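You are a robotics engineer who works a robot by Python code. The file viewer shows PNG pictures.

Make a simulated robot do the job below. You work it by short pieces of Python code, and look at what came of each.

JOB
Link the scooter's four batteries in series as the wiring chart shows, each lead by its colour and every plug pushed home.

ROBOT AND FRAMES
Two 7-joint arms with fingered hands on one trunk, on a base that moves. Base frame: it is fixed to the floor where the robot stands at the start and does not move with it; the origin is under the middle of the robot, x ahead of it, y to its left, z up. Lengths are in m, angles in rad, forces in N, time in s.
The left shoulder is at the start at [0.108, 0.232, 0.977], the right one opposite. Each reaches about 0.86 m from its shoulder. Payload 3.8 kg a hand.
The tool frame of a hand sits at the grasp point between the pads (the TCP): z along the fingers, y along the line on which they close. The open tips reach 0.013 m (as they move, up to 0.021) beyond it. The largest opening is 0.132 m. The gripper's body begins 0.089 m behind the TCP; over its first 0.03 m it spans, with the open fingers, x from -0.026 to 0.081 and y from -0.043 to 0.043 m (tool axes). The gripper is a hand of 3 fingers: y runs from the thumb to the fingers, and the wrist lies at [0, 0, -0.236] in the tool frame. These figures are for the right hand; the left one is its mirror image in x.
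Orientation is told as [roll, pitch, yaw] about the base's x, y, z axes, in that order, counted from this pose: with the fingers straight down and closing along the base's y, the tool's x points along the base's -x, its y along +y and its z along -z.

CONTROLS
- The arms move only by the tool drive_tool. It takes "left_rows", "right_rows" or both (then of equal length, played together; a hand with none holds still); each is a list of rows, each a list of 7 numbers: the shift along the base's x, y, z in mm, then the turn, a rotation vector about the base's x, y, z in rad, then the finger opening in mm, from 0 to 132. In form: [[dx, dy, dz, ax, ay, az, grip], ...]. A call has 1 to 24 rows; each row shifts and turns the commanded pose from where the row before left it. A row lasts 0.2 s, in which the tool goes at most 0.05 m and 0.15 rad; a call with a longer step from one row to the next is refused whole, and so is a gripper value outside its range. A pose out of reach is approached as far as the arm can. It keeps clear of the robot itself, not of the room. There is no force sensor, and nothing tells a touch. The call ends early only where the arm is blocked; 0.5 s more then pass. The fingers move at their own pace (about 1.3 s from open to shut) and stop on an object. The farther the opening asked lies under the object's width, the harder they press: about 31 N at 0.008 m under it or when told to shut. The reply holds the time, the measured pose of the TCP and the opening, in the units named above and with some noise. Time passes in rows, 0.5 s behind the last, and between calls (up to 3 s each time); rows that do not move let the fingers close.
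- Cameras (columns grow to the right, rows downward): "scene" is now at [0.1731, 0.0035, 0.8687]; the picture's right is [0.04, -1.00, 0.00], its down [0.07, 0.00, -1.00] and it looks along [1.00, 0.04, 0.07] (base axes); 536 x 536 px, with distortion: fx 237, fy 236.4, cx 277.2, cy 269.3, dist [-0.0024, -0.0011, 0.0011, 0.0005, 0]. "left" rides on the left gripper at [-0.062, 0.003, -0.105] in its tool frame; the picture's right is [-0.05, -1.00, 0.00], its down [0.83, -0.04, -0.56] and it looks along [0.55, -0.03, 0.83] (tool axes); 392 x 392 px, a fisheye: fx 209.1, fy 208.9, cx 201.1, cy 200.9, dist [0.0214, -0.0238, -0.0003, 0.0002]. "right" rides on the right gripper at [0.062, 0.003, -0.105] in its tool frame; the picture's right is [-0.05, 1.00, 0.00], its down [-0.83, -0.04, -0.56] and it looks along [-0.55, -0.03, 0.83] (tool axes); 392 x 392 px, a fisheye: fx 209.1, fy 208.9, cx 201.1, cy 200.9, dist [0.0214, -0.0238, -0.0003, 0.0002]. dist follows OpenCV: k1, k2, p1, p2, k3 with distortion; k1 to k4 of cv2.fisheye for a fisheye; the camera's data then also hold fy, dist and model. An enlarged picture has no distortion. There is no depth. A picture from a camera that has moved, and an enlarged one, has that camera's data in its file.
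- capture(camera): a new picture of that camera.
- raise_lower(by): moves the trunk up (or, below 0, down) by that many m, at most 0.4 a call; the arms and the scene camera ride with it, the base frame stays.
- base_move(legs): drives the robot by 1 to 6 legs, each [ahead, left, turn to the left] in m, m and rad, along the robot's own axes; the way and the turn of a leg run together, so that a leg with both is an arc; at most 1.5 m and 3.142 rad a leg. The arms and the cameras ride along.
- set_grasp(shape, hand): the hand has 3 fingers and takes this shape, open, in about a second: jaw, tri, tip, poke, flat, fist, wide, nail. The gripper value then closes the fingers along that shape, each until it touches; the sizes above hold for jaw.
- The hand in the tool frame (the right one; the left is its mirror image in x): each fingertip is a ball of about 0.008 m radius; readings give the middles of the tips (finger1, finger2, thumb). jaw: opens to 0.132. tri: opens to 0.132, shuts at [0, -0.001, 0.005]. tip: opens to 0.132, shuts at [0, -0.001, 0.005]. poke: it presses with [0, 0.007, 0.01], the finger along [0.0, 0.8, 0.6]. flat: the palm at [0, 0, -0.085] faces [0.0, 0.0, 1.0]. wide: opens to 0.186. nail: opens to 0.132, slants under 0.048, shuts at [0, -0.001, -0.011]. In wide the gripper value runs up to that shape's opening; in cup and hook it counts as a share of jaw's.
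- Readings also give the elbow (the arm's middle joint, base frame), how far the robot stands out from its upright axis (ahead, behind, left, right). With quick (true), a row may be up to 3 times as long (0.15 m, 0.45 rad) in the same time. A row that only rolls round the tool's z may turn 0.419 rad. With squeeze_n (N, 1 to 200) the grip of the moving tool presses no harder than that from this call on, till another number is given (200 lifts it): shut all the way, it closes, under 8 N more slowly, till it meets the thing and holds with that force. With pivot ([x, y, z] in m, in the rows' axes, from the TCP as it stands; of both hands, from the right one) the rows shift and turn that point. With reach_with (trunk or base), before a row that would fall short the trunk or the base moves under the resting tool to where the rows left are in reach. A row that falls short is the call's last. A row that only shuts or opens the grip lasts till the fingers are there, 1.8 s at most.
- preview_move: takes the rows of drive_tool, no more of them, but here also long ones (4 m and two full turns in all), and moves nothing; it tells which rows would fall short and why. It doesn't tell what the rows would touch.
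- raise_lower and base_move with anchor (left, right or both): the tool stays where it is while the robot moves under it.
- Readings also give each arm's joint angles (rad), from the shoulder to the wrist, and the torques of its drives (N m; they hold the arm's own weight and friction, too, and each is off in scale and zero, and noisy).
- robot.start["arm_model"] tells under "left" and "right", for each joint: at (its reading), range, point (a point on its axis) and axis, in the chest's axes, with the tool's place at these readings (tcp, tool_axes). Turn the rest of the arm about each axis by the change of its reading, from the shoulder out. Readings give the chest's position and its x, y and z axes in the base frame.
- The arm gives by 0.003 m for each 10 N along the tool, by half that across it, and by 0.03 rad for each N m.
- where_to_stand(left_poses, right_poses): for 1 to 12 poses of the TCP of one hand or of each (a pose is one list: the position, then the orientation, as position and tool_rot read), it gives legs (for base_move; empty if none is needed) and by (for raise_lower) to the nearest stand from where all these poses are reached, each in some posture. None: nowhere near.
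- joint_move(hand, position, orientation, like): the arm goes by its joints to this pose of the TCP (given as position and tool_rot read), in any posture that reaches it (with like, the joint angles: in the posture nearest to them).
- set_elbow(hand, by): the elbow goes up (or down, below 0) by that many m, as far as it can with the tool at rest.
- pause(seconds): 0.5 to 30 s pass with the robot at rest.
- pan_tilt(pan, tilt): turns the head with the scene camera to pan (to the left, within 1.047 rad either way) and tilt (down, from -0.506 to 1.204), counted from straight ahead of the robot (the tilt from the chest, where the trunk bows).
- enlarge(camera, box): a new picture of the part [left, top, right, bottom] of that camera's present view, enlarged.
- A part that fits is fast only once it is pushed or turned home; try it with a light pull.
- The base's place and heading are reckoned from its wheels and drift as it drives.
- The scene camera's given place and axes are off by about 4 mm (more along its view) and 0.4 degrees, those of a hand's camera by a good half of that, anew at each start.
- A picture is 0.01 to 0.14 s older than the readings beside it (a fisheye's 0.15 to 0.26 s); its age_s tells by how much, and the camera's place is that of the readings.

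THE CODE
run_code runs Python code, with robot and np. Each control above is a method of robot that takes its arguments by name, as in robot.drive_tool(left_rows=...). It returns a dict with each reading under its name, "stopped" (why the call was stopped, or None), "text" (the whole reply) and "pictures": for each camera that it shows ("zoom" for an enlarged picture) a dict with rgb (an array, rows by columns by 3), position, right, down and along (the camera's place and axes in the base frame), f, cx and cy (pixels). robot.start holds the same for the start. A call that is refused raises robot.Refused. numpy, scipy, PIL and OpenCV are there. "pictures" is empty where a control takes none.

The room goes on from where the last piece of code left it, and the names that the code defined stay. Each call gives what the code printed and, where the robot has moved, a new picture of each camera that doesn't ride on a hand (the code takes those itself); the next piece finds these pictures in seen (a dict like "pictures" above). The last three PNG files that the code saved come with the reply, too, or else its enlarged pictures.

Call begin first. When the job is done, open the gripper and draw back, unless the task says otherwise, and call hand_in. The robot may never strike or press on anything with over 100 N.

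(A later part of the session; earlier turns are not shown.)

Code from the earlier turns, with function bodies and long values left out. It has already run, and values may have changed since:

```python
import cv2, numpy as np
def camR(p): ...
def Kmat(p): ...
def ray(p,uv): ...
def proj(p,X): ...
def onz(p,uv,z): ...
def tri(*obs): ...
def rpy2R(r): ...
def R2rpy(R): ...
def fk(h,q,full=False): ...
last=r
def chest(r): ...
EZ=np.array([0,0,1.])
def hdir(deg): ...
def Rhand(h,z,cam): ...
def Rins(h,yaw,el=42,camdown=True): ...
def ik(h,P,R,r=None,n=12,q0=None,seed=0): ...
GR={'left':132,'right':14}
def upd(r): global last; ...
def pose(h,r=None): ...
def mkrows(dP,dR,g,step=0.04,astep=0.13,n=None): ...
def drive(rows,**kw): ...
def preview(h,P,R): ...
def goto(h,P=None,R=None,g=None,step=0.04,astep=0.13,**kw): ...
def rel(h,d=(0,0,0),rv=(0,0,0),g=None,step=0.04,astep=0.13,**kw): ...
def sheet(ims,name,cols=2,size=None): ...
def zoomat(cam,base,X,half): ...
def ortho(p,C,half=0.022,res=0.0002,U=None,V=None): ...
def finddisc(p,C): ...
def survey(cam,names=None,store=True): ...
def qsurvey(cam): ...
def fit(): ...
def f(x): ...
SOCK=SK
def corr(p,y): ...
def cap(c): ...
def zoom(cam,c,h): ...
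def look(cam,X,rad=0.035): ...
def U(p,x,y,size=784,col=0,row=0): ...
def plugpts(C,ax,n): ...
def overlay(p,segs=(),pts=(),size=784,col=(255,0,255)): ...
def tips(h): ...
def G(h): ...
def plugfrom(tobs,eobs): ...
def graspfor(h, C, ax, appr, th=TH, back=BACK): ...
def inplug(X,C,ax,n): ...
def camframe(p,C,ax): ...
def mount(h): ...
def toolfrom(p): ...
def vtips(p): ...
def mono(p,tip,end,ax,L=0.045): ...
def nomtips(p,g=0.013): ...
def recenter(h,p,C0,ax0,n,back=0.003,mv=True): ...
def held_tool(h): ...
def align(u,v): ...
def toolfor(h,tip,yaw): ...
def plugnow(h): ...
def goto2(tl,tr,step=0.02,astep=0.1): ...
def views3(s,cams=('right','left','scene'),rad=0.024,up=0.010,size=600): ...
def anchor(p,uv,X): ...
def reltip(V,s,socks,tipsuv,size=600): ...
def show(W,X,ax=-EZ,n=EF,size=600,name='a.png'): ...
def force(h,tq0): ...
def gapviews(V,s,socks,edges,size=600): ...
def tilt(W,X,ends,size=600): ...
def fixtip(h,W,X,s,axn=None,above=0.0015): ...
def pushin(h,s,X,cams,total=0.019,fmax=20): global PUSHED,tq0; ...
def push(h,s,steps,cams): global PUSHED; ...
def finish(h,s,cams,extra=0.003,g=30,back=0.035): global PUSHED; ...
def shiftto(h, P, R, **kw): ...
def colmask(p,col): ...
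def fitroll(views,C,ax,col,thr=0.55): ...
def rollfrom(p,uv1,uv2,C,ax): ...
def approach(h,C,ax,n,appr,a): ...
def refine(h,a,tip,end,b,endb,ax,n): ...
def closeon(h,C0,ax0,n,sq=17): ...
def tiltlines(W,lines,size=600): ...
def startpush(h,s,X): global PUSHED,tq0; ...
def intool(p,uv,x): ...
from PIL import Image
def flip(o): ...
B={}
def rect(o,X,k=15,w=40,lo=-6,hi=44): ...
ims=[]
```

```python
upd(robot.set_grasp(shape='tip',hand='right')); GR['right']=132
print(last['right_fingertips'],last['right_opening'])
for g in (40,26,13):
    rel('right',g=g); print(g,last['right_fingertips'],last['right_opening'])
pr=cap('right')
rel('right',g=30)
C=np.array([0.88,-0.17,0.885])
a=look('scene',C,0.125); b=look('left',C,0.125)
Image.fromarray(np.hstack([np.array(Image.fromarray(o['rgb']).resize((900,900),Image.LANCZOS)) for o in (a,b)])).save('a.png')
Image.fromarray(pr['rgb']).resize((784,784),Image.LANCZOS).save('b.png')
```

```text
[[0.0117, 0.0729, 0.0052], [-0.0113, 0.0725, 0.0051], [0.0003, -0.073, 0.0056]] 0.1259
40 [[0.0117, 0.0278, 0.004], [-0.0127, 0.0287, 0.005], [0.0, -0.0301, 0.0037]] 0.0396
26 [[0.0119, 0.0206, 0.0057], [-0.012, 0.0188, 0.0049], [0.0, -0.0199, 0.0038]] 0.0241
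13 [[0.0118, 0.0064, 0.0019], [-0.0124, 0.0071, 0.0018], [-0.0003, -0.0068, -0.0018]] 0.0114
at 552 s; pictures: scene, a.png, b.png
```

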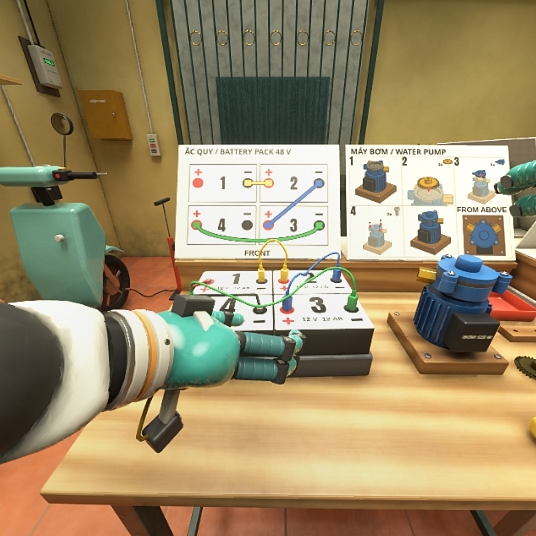

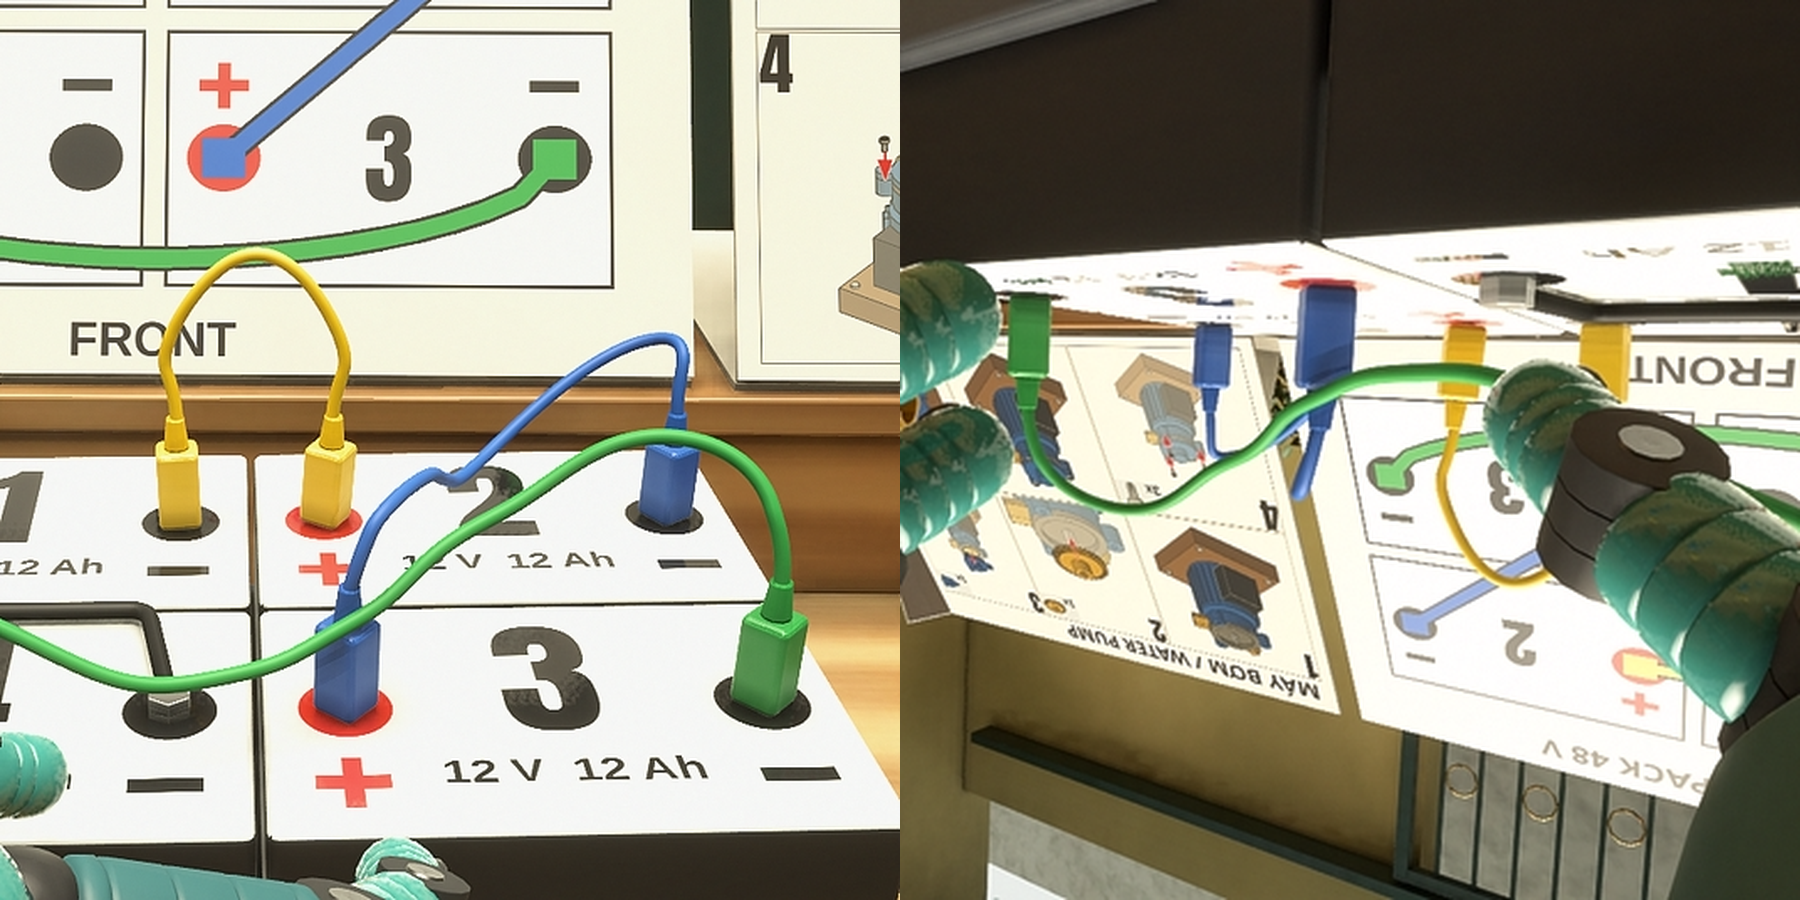

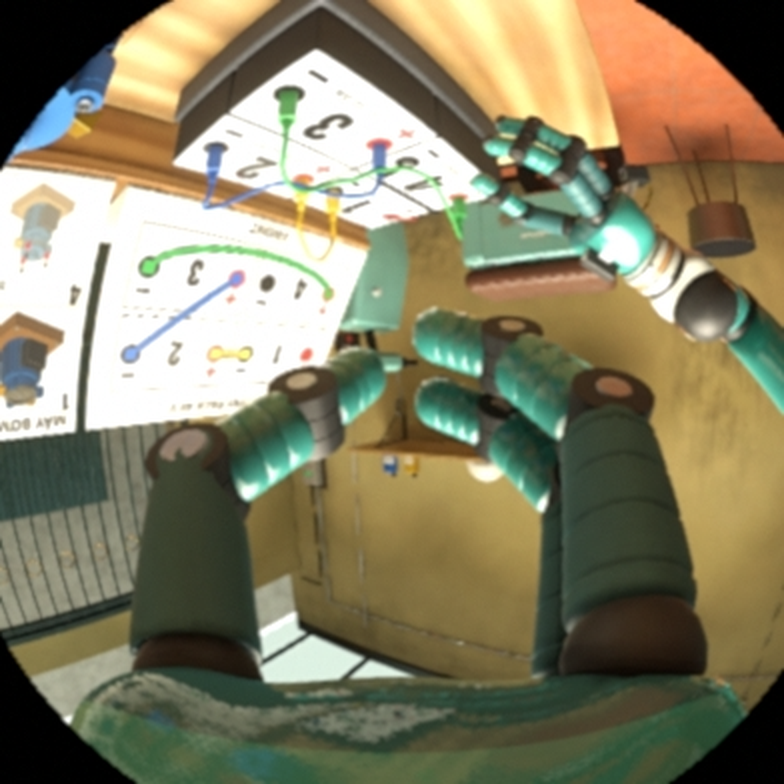

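```python
upd(robot.set_grasp(shape='jaw',hand='right')); GR['right']=132
rel('right',g=36)
P,T=pose('left'); rel('left',-0.01*T[:,2]*[1,1,0],g=100,step=0.005)
RV=Rins('right',58,80)
S=SOCK['p2']
print(preview('right',[0.84,-0.21,1.02],RV)['text'][:500])
print(preview('right',S+EZ*0.02,RV)['text'][:500])
print(preview('right',S+EZ*0.14,RV)['text'][:500])
print([ (j.get('range')) for j in robot.start['arm_model']['right']['joints']] if isinstance(robot.start['arm_model']['right'],dict) and 'joints' in robot.start['arm_model']['right'] else robot.start['arm_model']['right'])
```

```text
every row is in reach
right fingertips at the last pose, as now bent (base frame): [[0.812, -0.202, 1.013], [0.827, -0.183, 1.017], [0.861, -0.225, 1.015]]
every row is in reach
right fingertips at the last pose, as now bent (base frame): [[0.897, -0.133, 0.853], [0.912, -0.115, 0.857], [0.946, -0.157, 0.856]]
every row is in reach
right fingertips at the last pose, as now bent (base frame): [[0.897, -0.133, 0.974], [0.912, -0.115, 0.978], [0.946, -0.157, 0.976]]
{'at': [2.86758, 1.42419, -1.69803, 1.3734, -1.10951, 2.00992, 2.15042], 'range': [[-1.15192, 2.96706], [-0.40143, 2.56563], [-2.56563, 2.56563], [0.03491, 2.51327], [-2.86234, 2.86234], [-2.00713, 2.00713], [-3.00197, 3.00197]], 'point': [[0.02, -0.1739, 0.0], [0.0255, -0.2311, 0.0382], [0.0368, -0.3025, 0.1024], [0.074, -0.4499, 0.2719], [0.1115, -0.4279, 0.3616], [0.1884, -0.3275, 0.5196], [0.2197, -0.3275, 0.4744]], 'axis': [[0.0, -0.9553, 0.2955], [0.9627, -0.08, -0.2585], [0.1169, -0.7387, 0.6638], [-0.9239, 0.1643, 0.3455], [0.3801, 0.4962, 0.7806], [-0.45, 0.8365, -0.3126], [0.5698, -0.0006, -0.8218]], 'slides': [False, False, False, False, False, False, False], 'tcp': [0.3231, -0.3276, 0.3254], 'tool_axes': [[-0.8218, -0.0002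, -0.5698], [0.0001, 1.0, -0.0006], [0.5698, -0.0006, -0.8218]]}
at 556 s; pictures: scene
```

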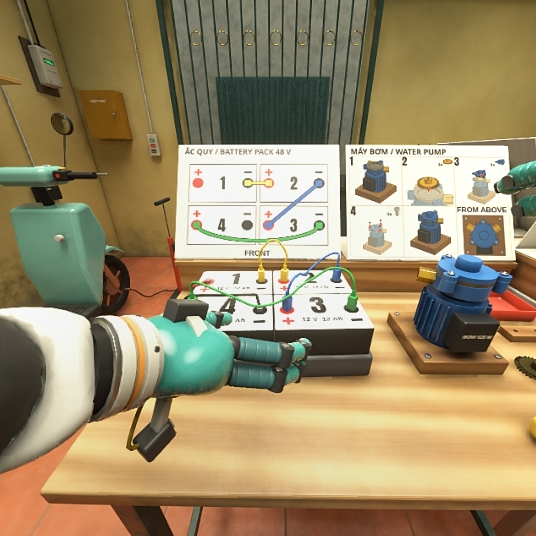

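```python
goto('right',[0.84,-0.21,1.01],RV,step=0.025,astep=0.1)
OFF=-0.012*hdir(58)
goto('right',S+OFF+EZ*0.13,RV,step=0.02)
upd(robot.pause(seconds=0.5))
print(last['right_elbow'])
a=look('scene',S+EZ*0.07,0.11); b=look('left',S+EZ*0.07,0.11); c=cap('right')
Image.fromarray(np.hstack([np.array(Image.fromarray(o['rgb']).resize((660,660),Image.LANCZOS)) for o in (a,b,c)])).save('a.png')
```

```text
right at [ 0.8406 -0.2085  1.0122] err mm [0.6 1.5 2.2] deg [ 0.1  0.  -0.6] q [ 2.26  0.61 -2.38  1.36 -0.48  0.86  1.09] open 0.0355
right at [ 0.918  -0.1509  0.9711] err mm [-0.5  0.3  0.8] deg [ 0.1  0.  -0.2] q [ 1.94  0.3  -2.18  0.66 -0.56  1.14  1.03] open 0.0355
[0.6169, -0.2821, 1.2639]
at 560 s; pictures: scene, a.png
```

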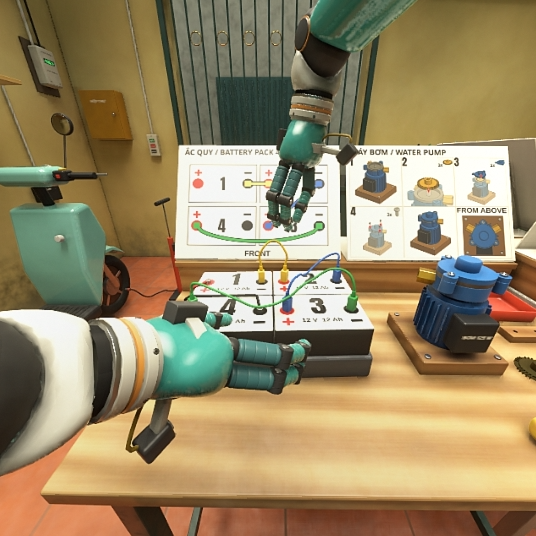

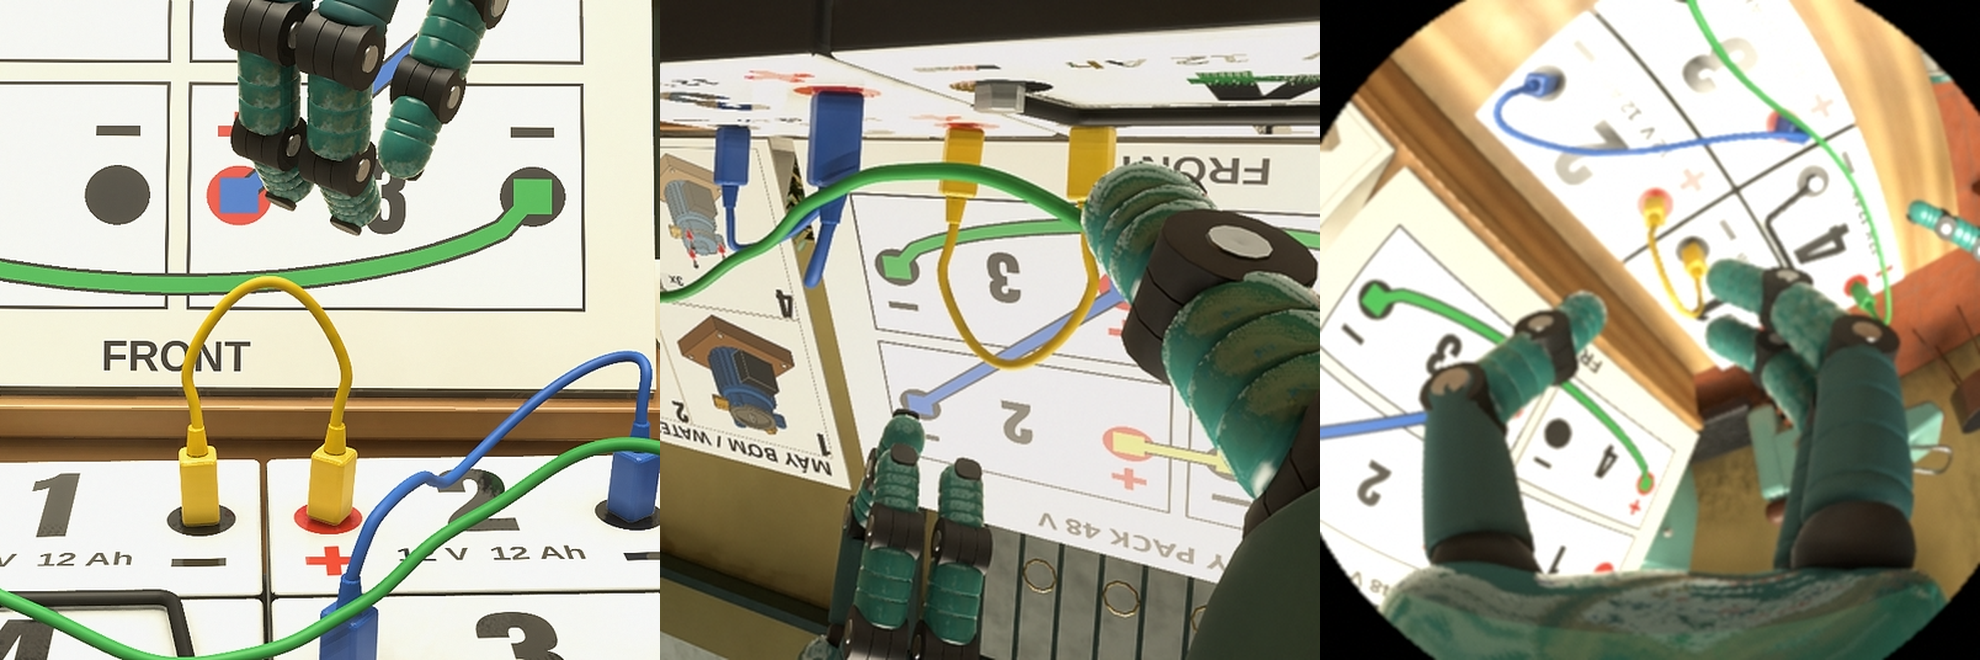

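```python
rows=[]
for z in (0.08,0.04):
    goto('right',S+OFF+EZ*z,RV,step=0.01)
    upd(robot.pause(seconds=0.5))
    a=look('scene',S+EZ*0.05,0.085); b=look('left',S+EZ*0.05,0.085); c=cap('right')
    rows.append(np.hstack([np.array(Image.fromarray(o['rgb']).resize((660,660),Image.LANCZOS)) for o in (a,b,c)]))
Image.fromarray(np.vstack(rows)).save('a.png')
```

```text
right at [ 0.9184 -0.152   0.9199] err mm [-0.1 -0.8 -0.4] deg [-0.2  0.1  0.2] q [ 1.86  0.26 -2.19  0.62 -0.59  1.08  1.01] open 0.0355
right at [ 0.9187 -0.1505  0.8798] err mm [ 0.2  0.7 -0.5] deg [-0.2 -0.   0.2] q [ 1.77  0.21 -2.19  0.54 -0.6   1.06  0.99] open 0.0355
at 564 s; pictures: scene, a.png
```

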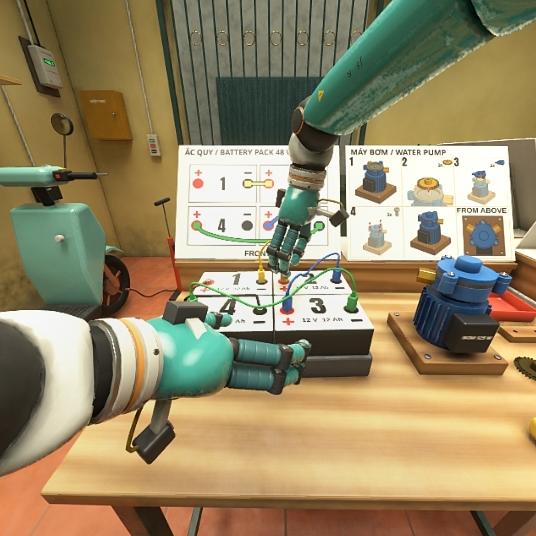

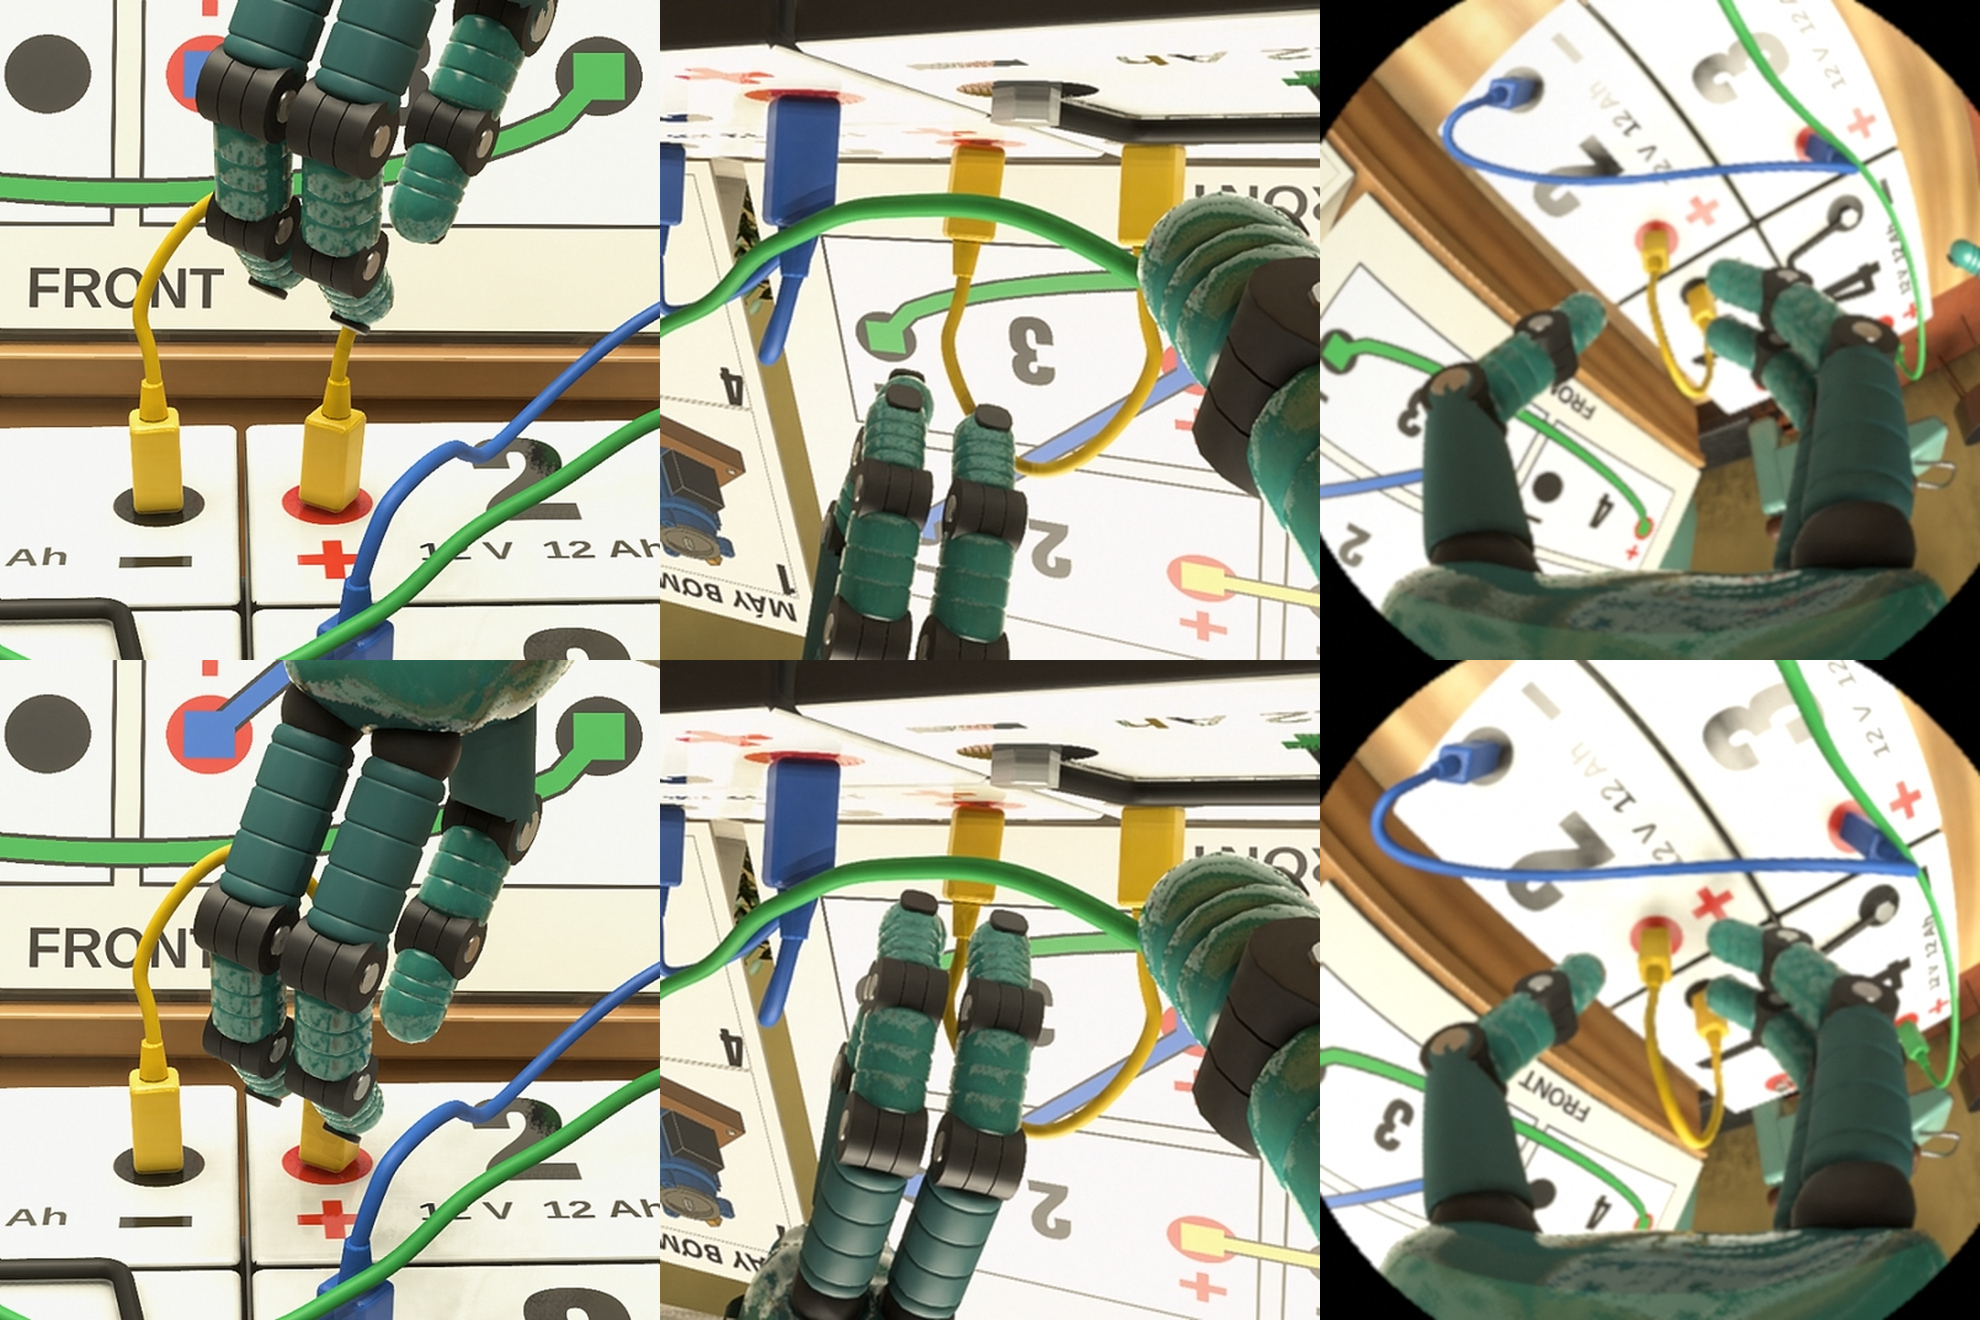

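```python
TG=S+EZ*0.0185-RV[:,2]*0.0045
goto('right',S+OFF*0.5+EZ*0.028,RV,step=0.005)
goto('right',TG,RV,step=0.003,g=26)
upd(robot.pause(seconds=0.5))
def insp():
    b=look('left',S+EZ*0.017,0.03); c=look('right',S+EZ*0.014,0.028); a=look('scene',S+EZ*0.015,0.03)
    return np.hstack([rect(b,S)]+[np.array(Image.fromarray(o['rgb']).resize((750,750),Image.LANCZOS))[:,75:675] for o in (c,a)])
Image.fromarray(insp()).save('a.png')
print(last['right_fingertips'])
```

```text
right at [ 0.923  -0.1481  0.8693] err mm [ 0.9 -1.7  1. ] deg [ 0.3  0.  -0.1] q [ 1.72  0.16 -2.18  0.41 -0.6   1.09  0.96] open 0.0355
right at [ 0.9238 -0.1406  0.8628] err mm [-1.5  1.7 -0.5] deg [ 0.2  0.  -0.1] q [ 1.66  0.07 -2.17  0.22 -0.59  1.18  0.91] open 0.0249
[[0.0116, 0.0206, 0.0052], [-0.0117, 0.0209, 0.0061], [0.0005, -0.022, 0.0036]]
at 567 s; pictures: scene, a.png
```

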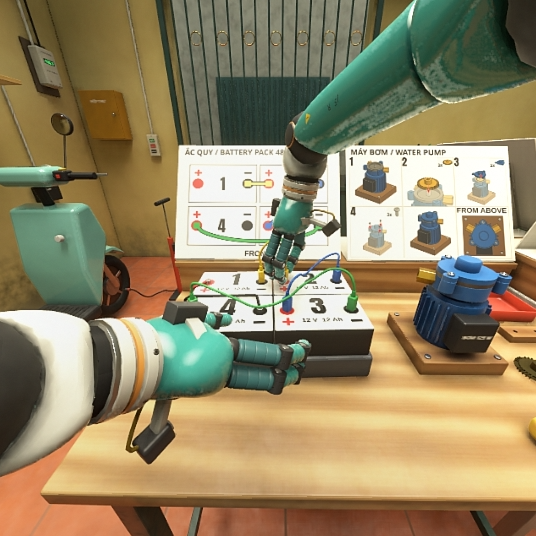

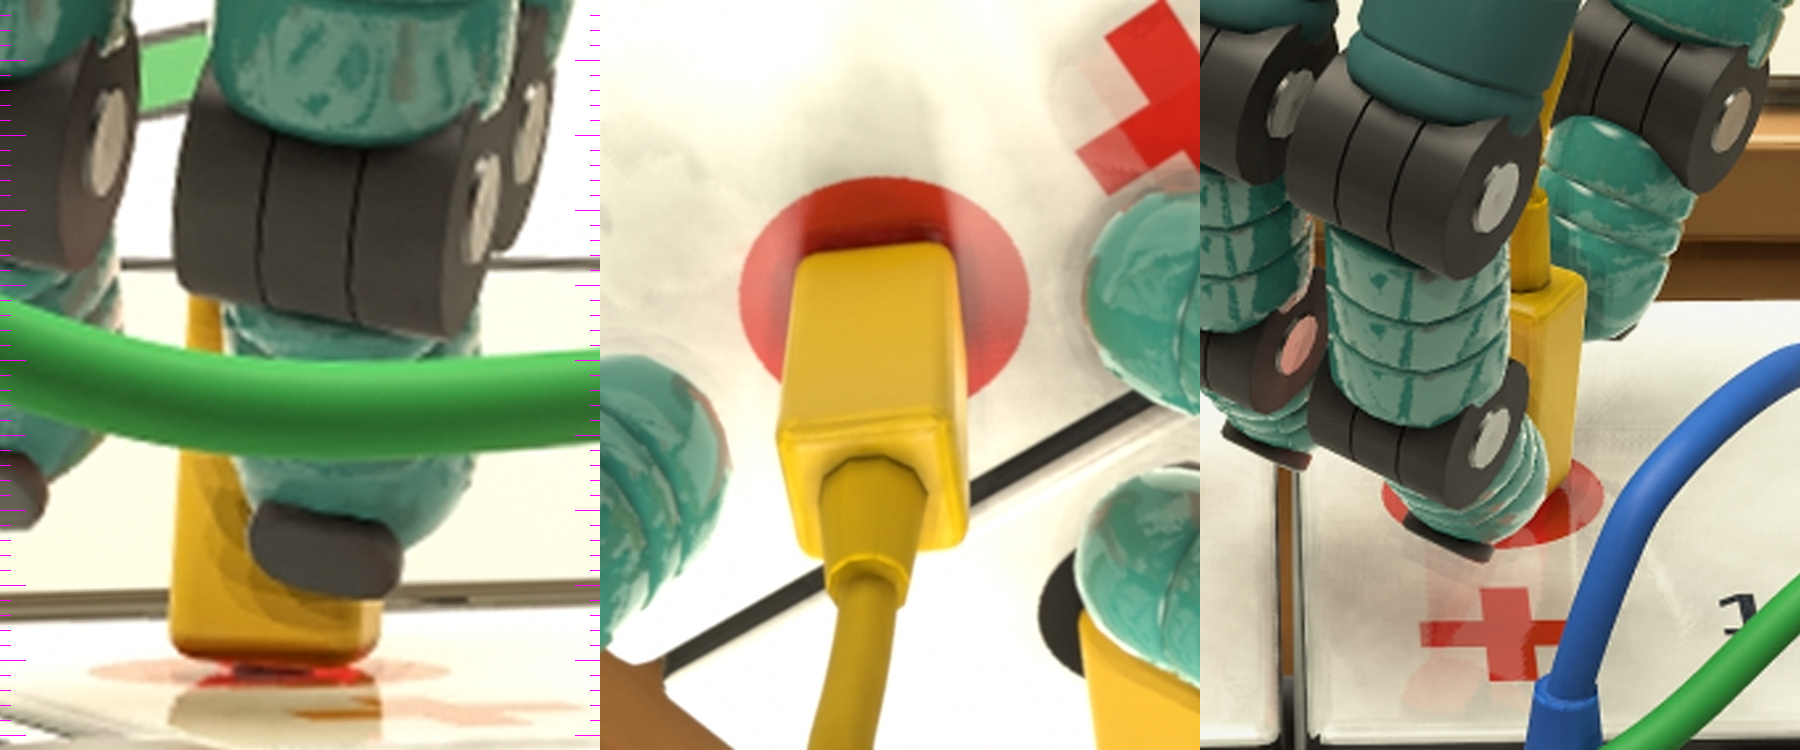

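```python
P,T=pose('right')
RV2=Rins('right',58,72)
Cn=P+T[:,2]*0.005
Cn2=Cn-0.0045*hdir(58)-0.003*RV2[:,1]+EZ*0.002
goto('right',Cn2-RV2[:,2]*0.005,RV2,step=0.003,astep=0.03)
upd(robot.pause(seconds=0.7))
Image.fromarray(insp()).save('a.png')
Image.fromarray(cap('right')['rgb']).resize((784,784),Image.LANCZOS).save('b.png')
print(last['right_fingertips'],last['right_position'])
```

```text
right at [ 0.9246 -0.148   0.8651] err mm [ 1.5 -1.3  0.5] deg [-0.5 -0.2  0.1] q [ 1.77  0.31 -2.17  0.75 -0.59  0.81  0.99] open 0.0248
[[0.0116, 0.0206, 0.0052], [-0.0117, 0.0209, 0.0061], [0.0005, -0.022, 0.0036]] [0.9246, -0.1478, 0.8649]
at 569 s; pictures: scene, a.png, b.png
```

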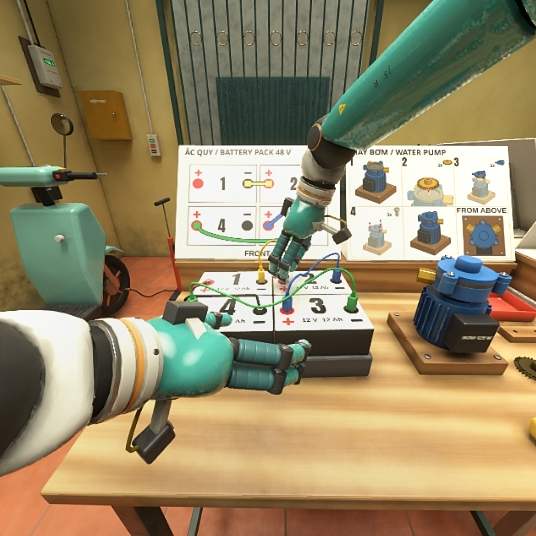

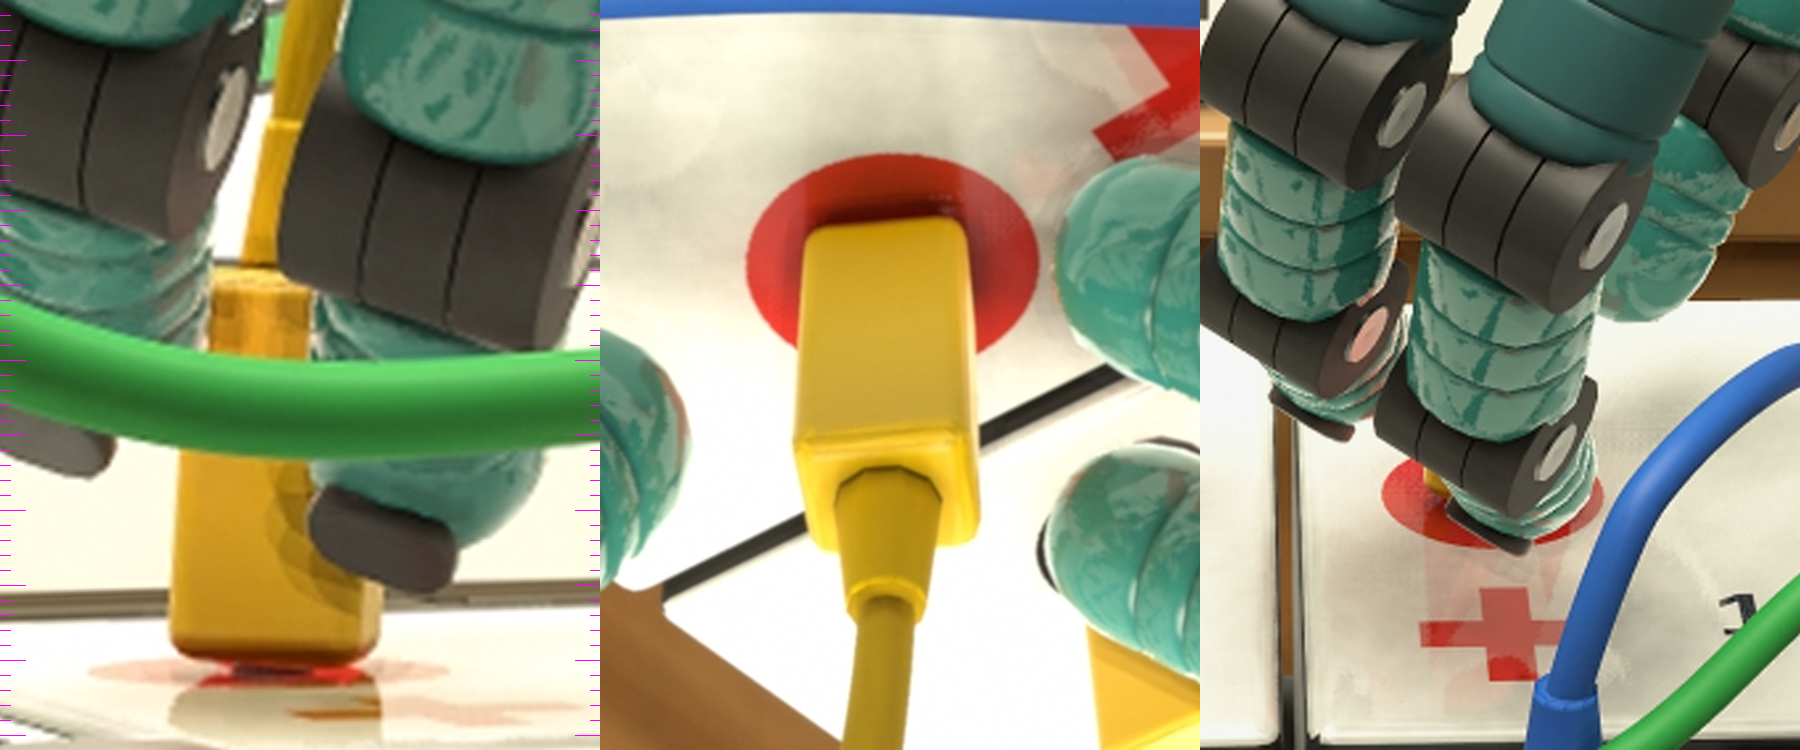

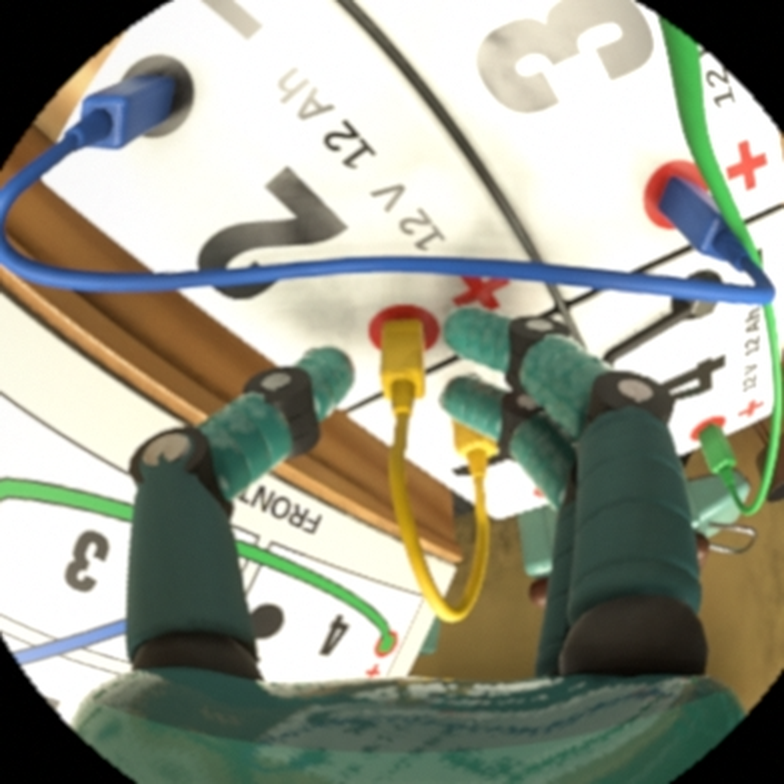

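```python
rel('right',0.0022*hdir(58),step=0.001); upd(robot.pause(seconds=0.6))
tq0=np.array(last['right_joint torques']); print(last['right_position'])
rel('right',g=0,squeeze_n=6); upd(robot.pause(seconds=0.6))
print(force('right',tq0),last['right_position'],last['right_fingertips'],last['right_opening'])
i1=insp()
Image.fromarray(i1).save('a.png')
```

```text
[0.9256, -0.1471, 0.8635]
[ 2.8  1.1 -1.5] [0.9256, -0.1471, 0.8633] [[0.0119, 0.0108, 0.0052], [-0.0121, 0.0127, 0.0045], [0.0, -0.0126, 0.0039]] 0.0079
at 572 s; pictures: scene, a.png
```

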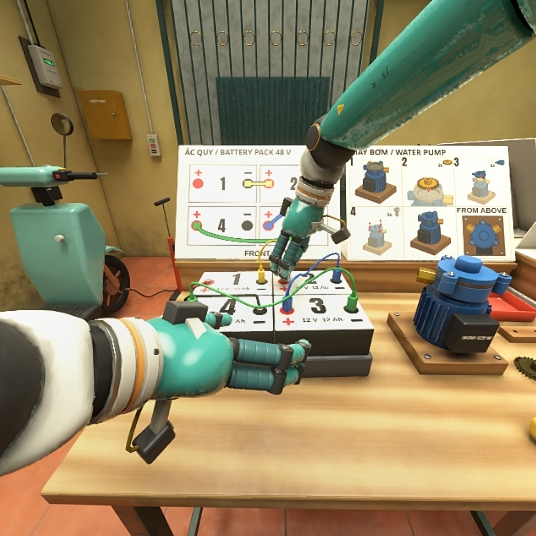

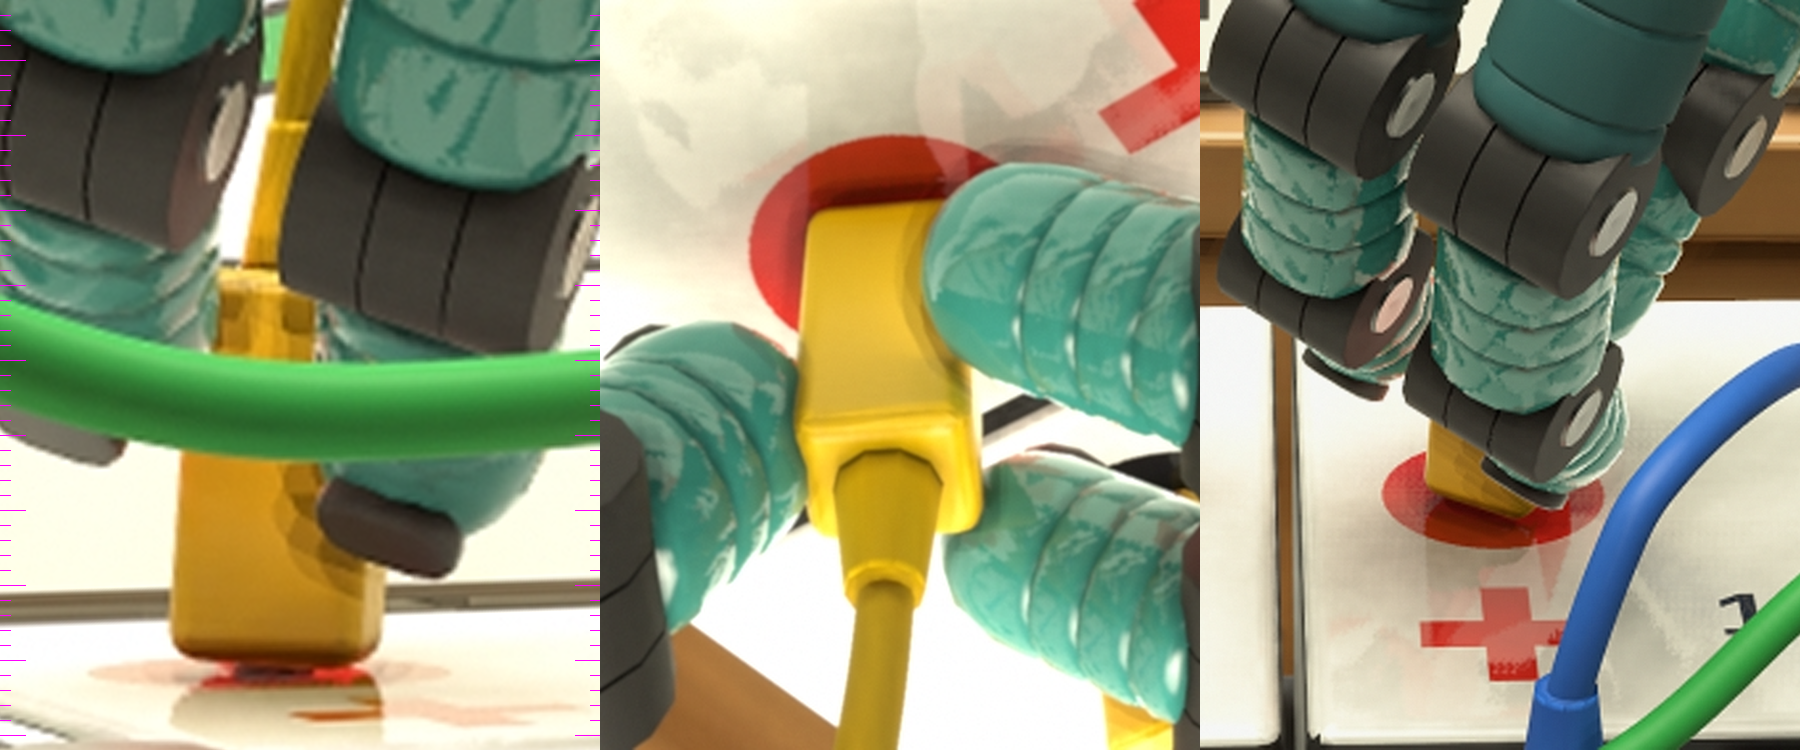

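```python
rel('right',g=0,squeeze_n=20); upd(robot.pause(seconds=0.5))
print('grip',force('right',tq0),last['right_position'],last['right_fingertips'])
ims=[]; PUSHED=0
def lv(): return rect(look('left',S+EZ*0.017,0.03),S)
ims.append(lv())
for d in (0.002,0.002,0.0015):
    rel('right',[0,0,-d],step=0.001); PUSHED+=d; F=force('right',tq0)
    print(PUSHED,F,last['right_position'],last['right_fingertips']); ims.append(lv())
    if np.linalg.norm(F)>22: break
Image.fromarray(np.hstack([i[:,50:550] for i in ims])).save('a.png')
```

```text
grip [ 1.7  1.2 -0. ] [0.924, -0.1445, 0.8654] [[0.0128, 0.0095, 0.0051], [-0.0122, 0.0106, 0.0048], [-0.0001, -0.0121, 0.0035]]
0.002 [ 2.4  0.8 -4.2] [0.9241, -0.1445, 0.8652] [[0.0128, 0.0095, 0.0051], [-0.0122, 0.0106, 0.0048], [-0.0001, -0.0121, 0.0035]]
0.004 [ 3.9  2.  -8.2] [0.9251, -0.1457, 0.8637] [[0.0127, 0.0106, 0.0045], [-0.0115, 0.0074, 0.0038], [0.0007, -0.0106, 0.0029]]
0.0055 [  3.8   3.2 -10. ] [0.9253, -0.1457, 0.8635] [[0.0125, 0.0113, 0.0042], [-0.0115, 0.0074, 0.0038], [0.0007, -0.0106, 0.0029]]
at 575 s; pictures: scene, a.png
```

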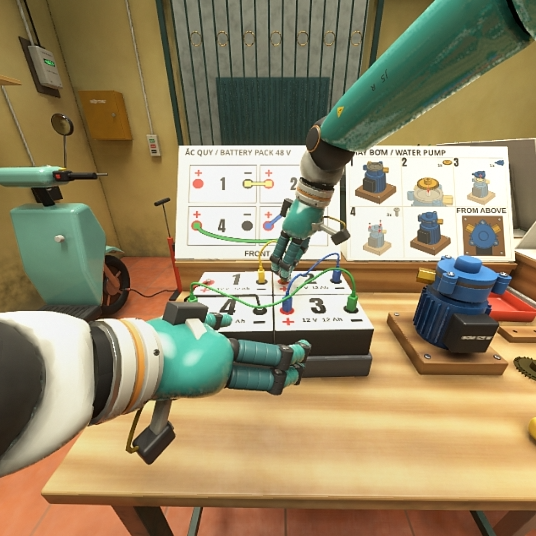

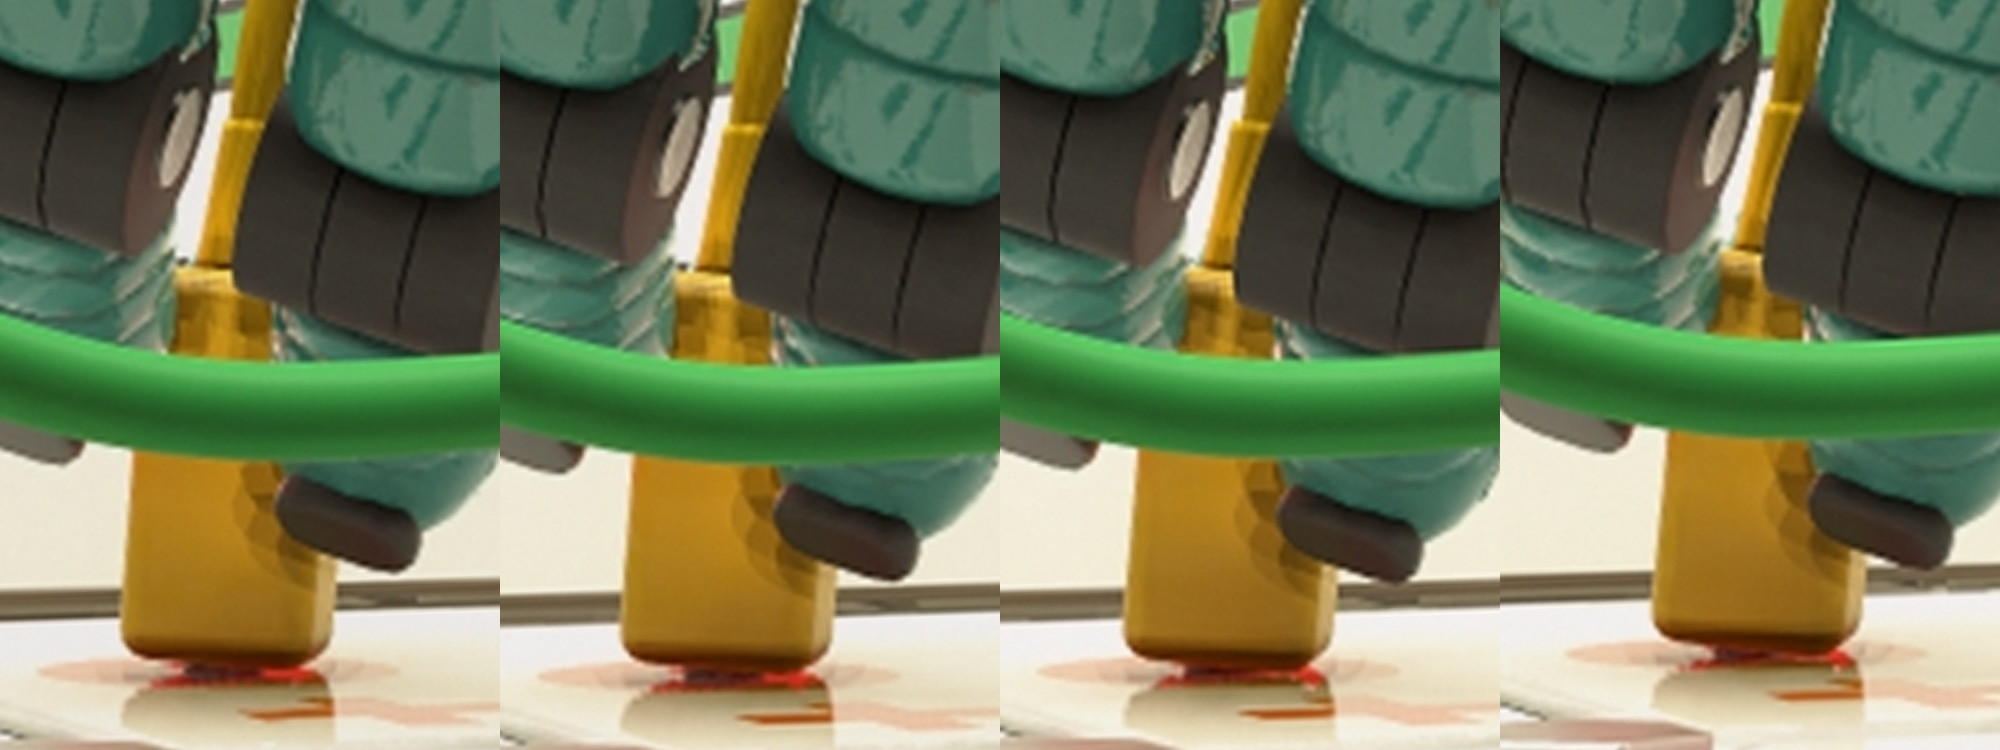

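```python
ims=[]
for d in (0.0015*hdir(58), 0.001*hdir(58)-EZ*0.0015, -EZ*0.002):
    rel('right',d,step=0.001); PUSHED-=d[2]; F=force('right',tq0)
    print(round(PUSHED,4),F,last['right_position'],last['right_fingertips']); ims.append(lv())
    if np.linalg.norm(F)>22: break
c=look('right',S+EZ*0.014,0.028)
Image.fromarray(np.hstack([i[:,50:550] for i in ims]+[np.array(Image.fromarray(c['rgb']).resize((750,750),Image.LANCZOS))[:,125:625]])).save('a.png')
```

```text
0.0055 [  6.4   4.3 -11. ] [0.9264, -0.1468, 0.863] [[0.0125, 0.0113, 0.0042], [-0.0124, 0.007, 0.0043], [0.0007, -0.0106, 0.0029]]
0.007 [  7.2   4.3 -12.2] [0.9267, -0.1468, 0.8628] [[0.0125, 0.0113, 0.0042], [-0.0124, 0.007, 0.0043], [0.0007, -0.0106, 0.0029]]
0.009 [  9.6   5.2 -17.2] [0.9266, -0.1454, 0.862] [[0.0125, 0.0113, 0.0042], [-0.0124, 0.007, 0.0043], [0.0007, -0.0106, 0.0029]]
at 577 s; pictures: scene, a.png
```

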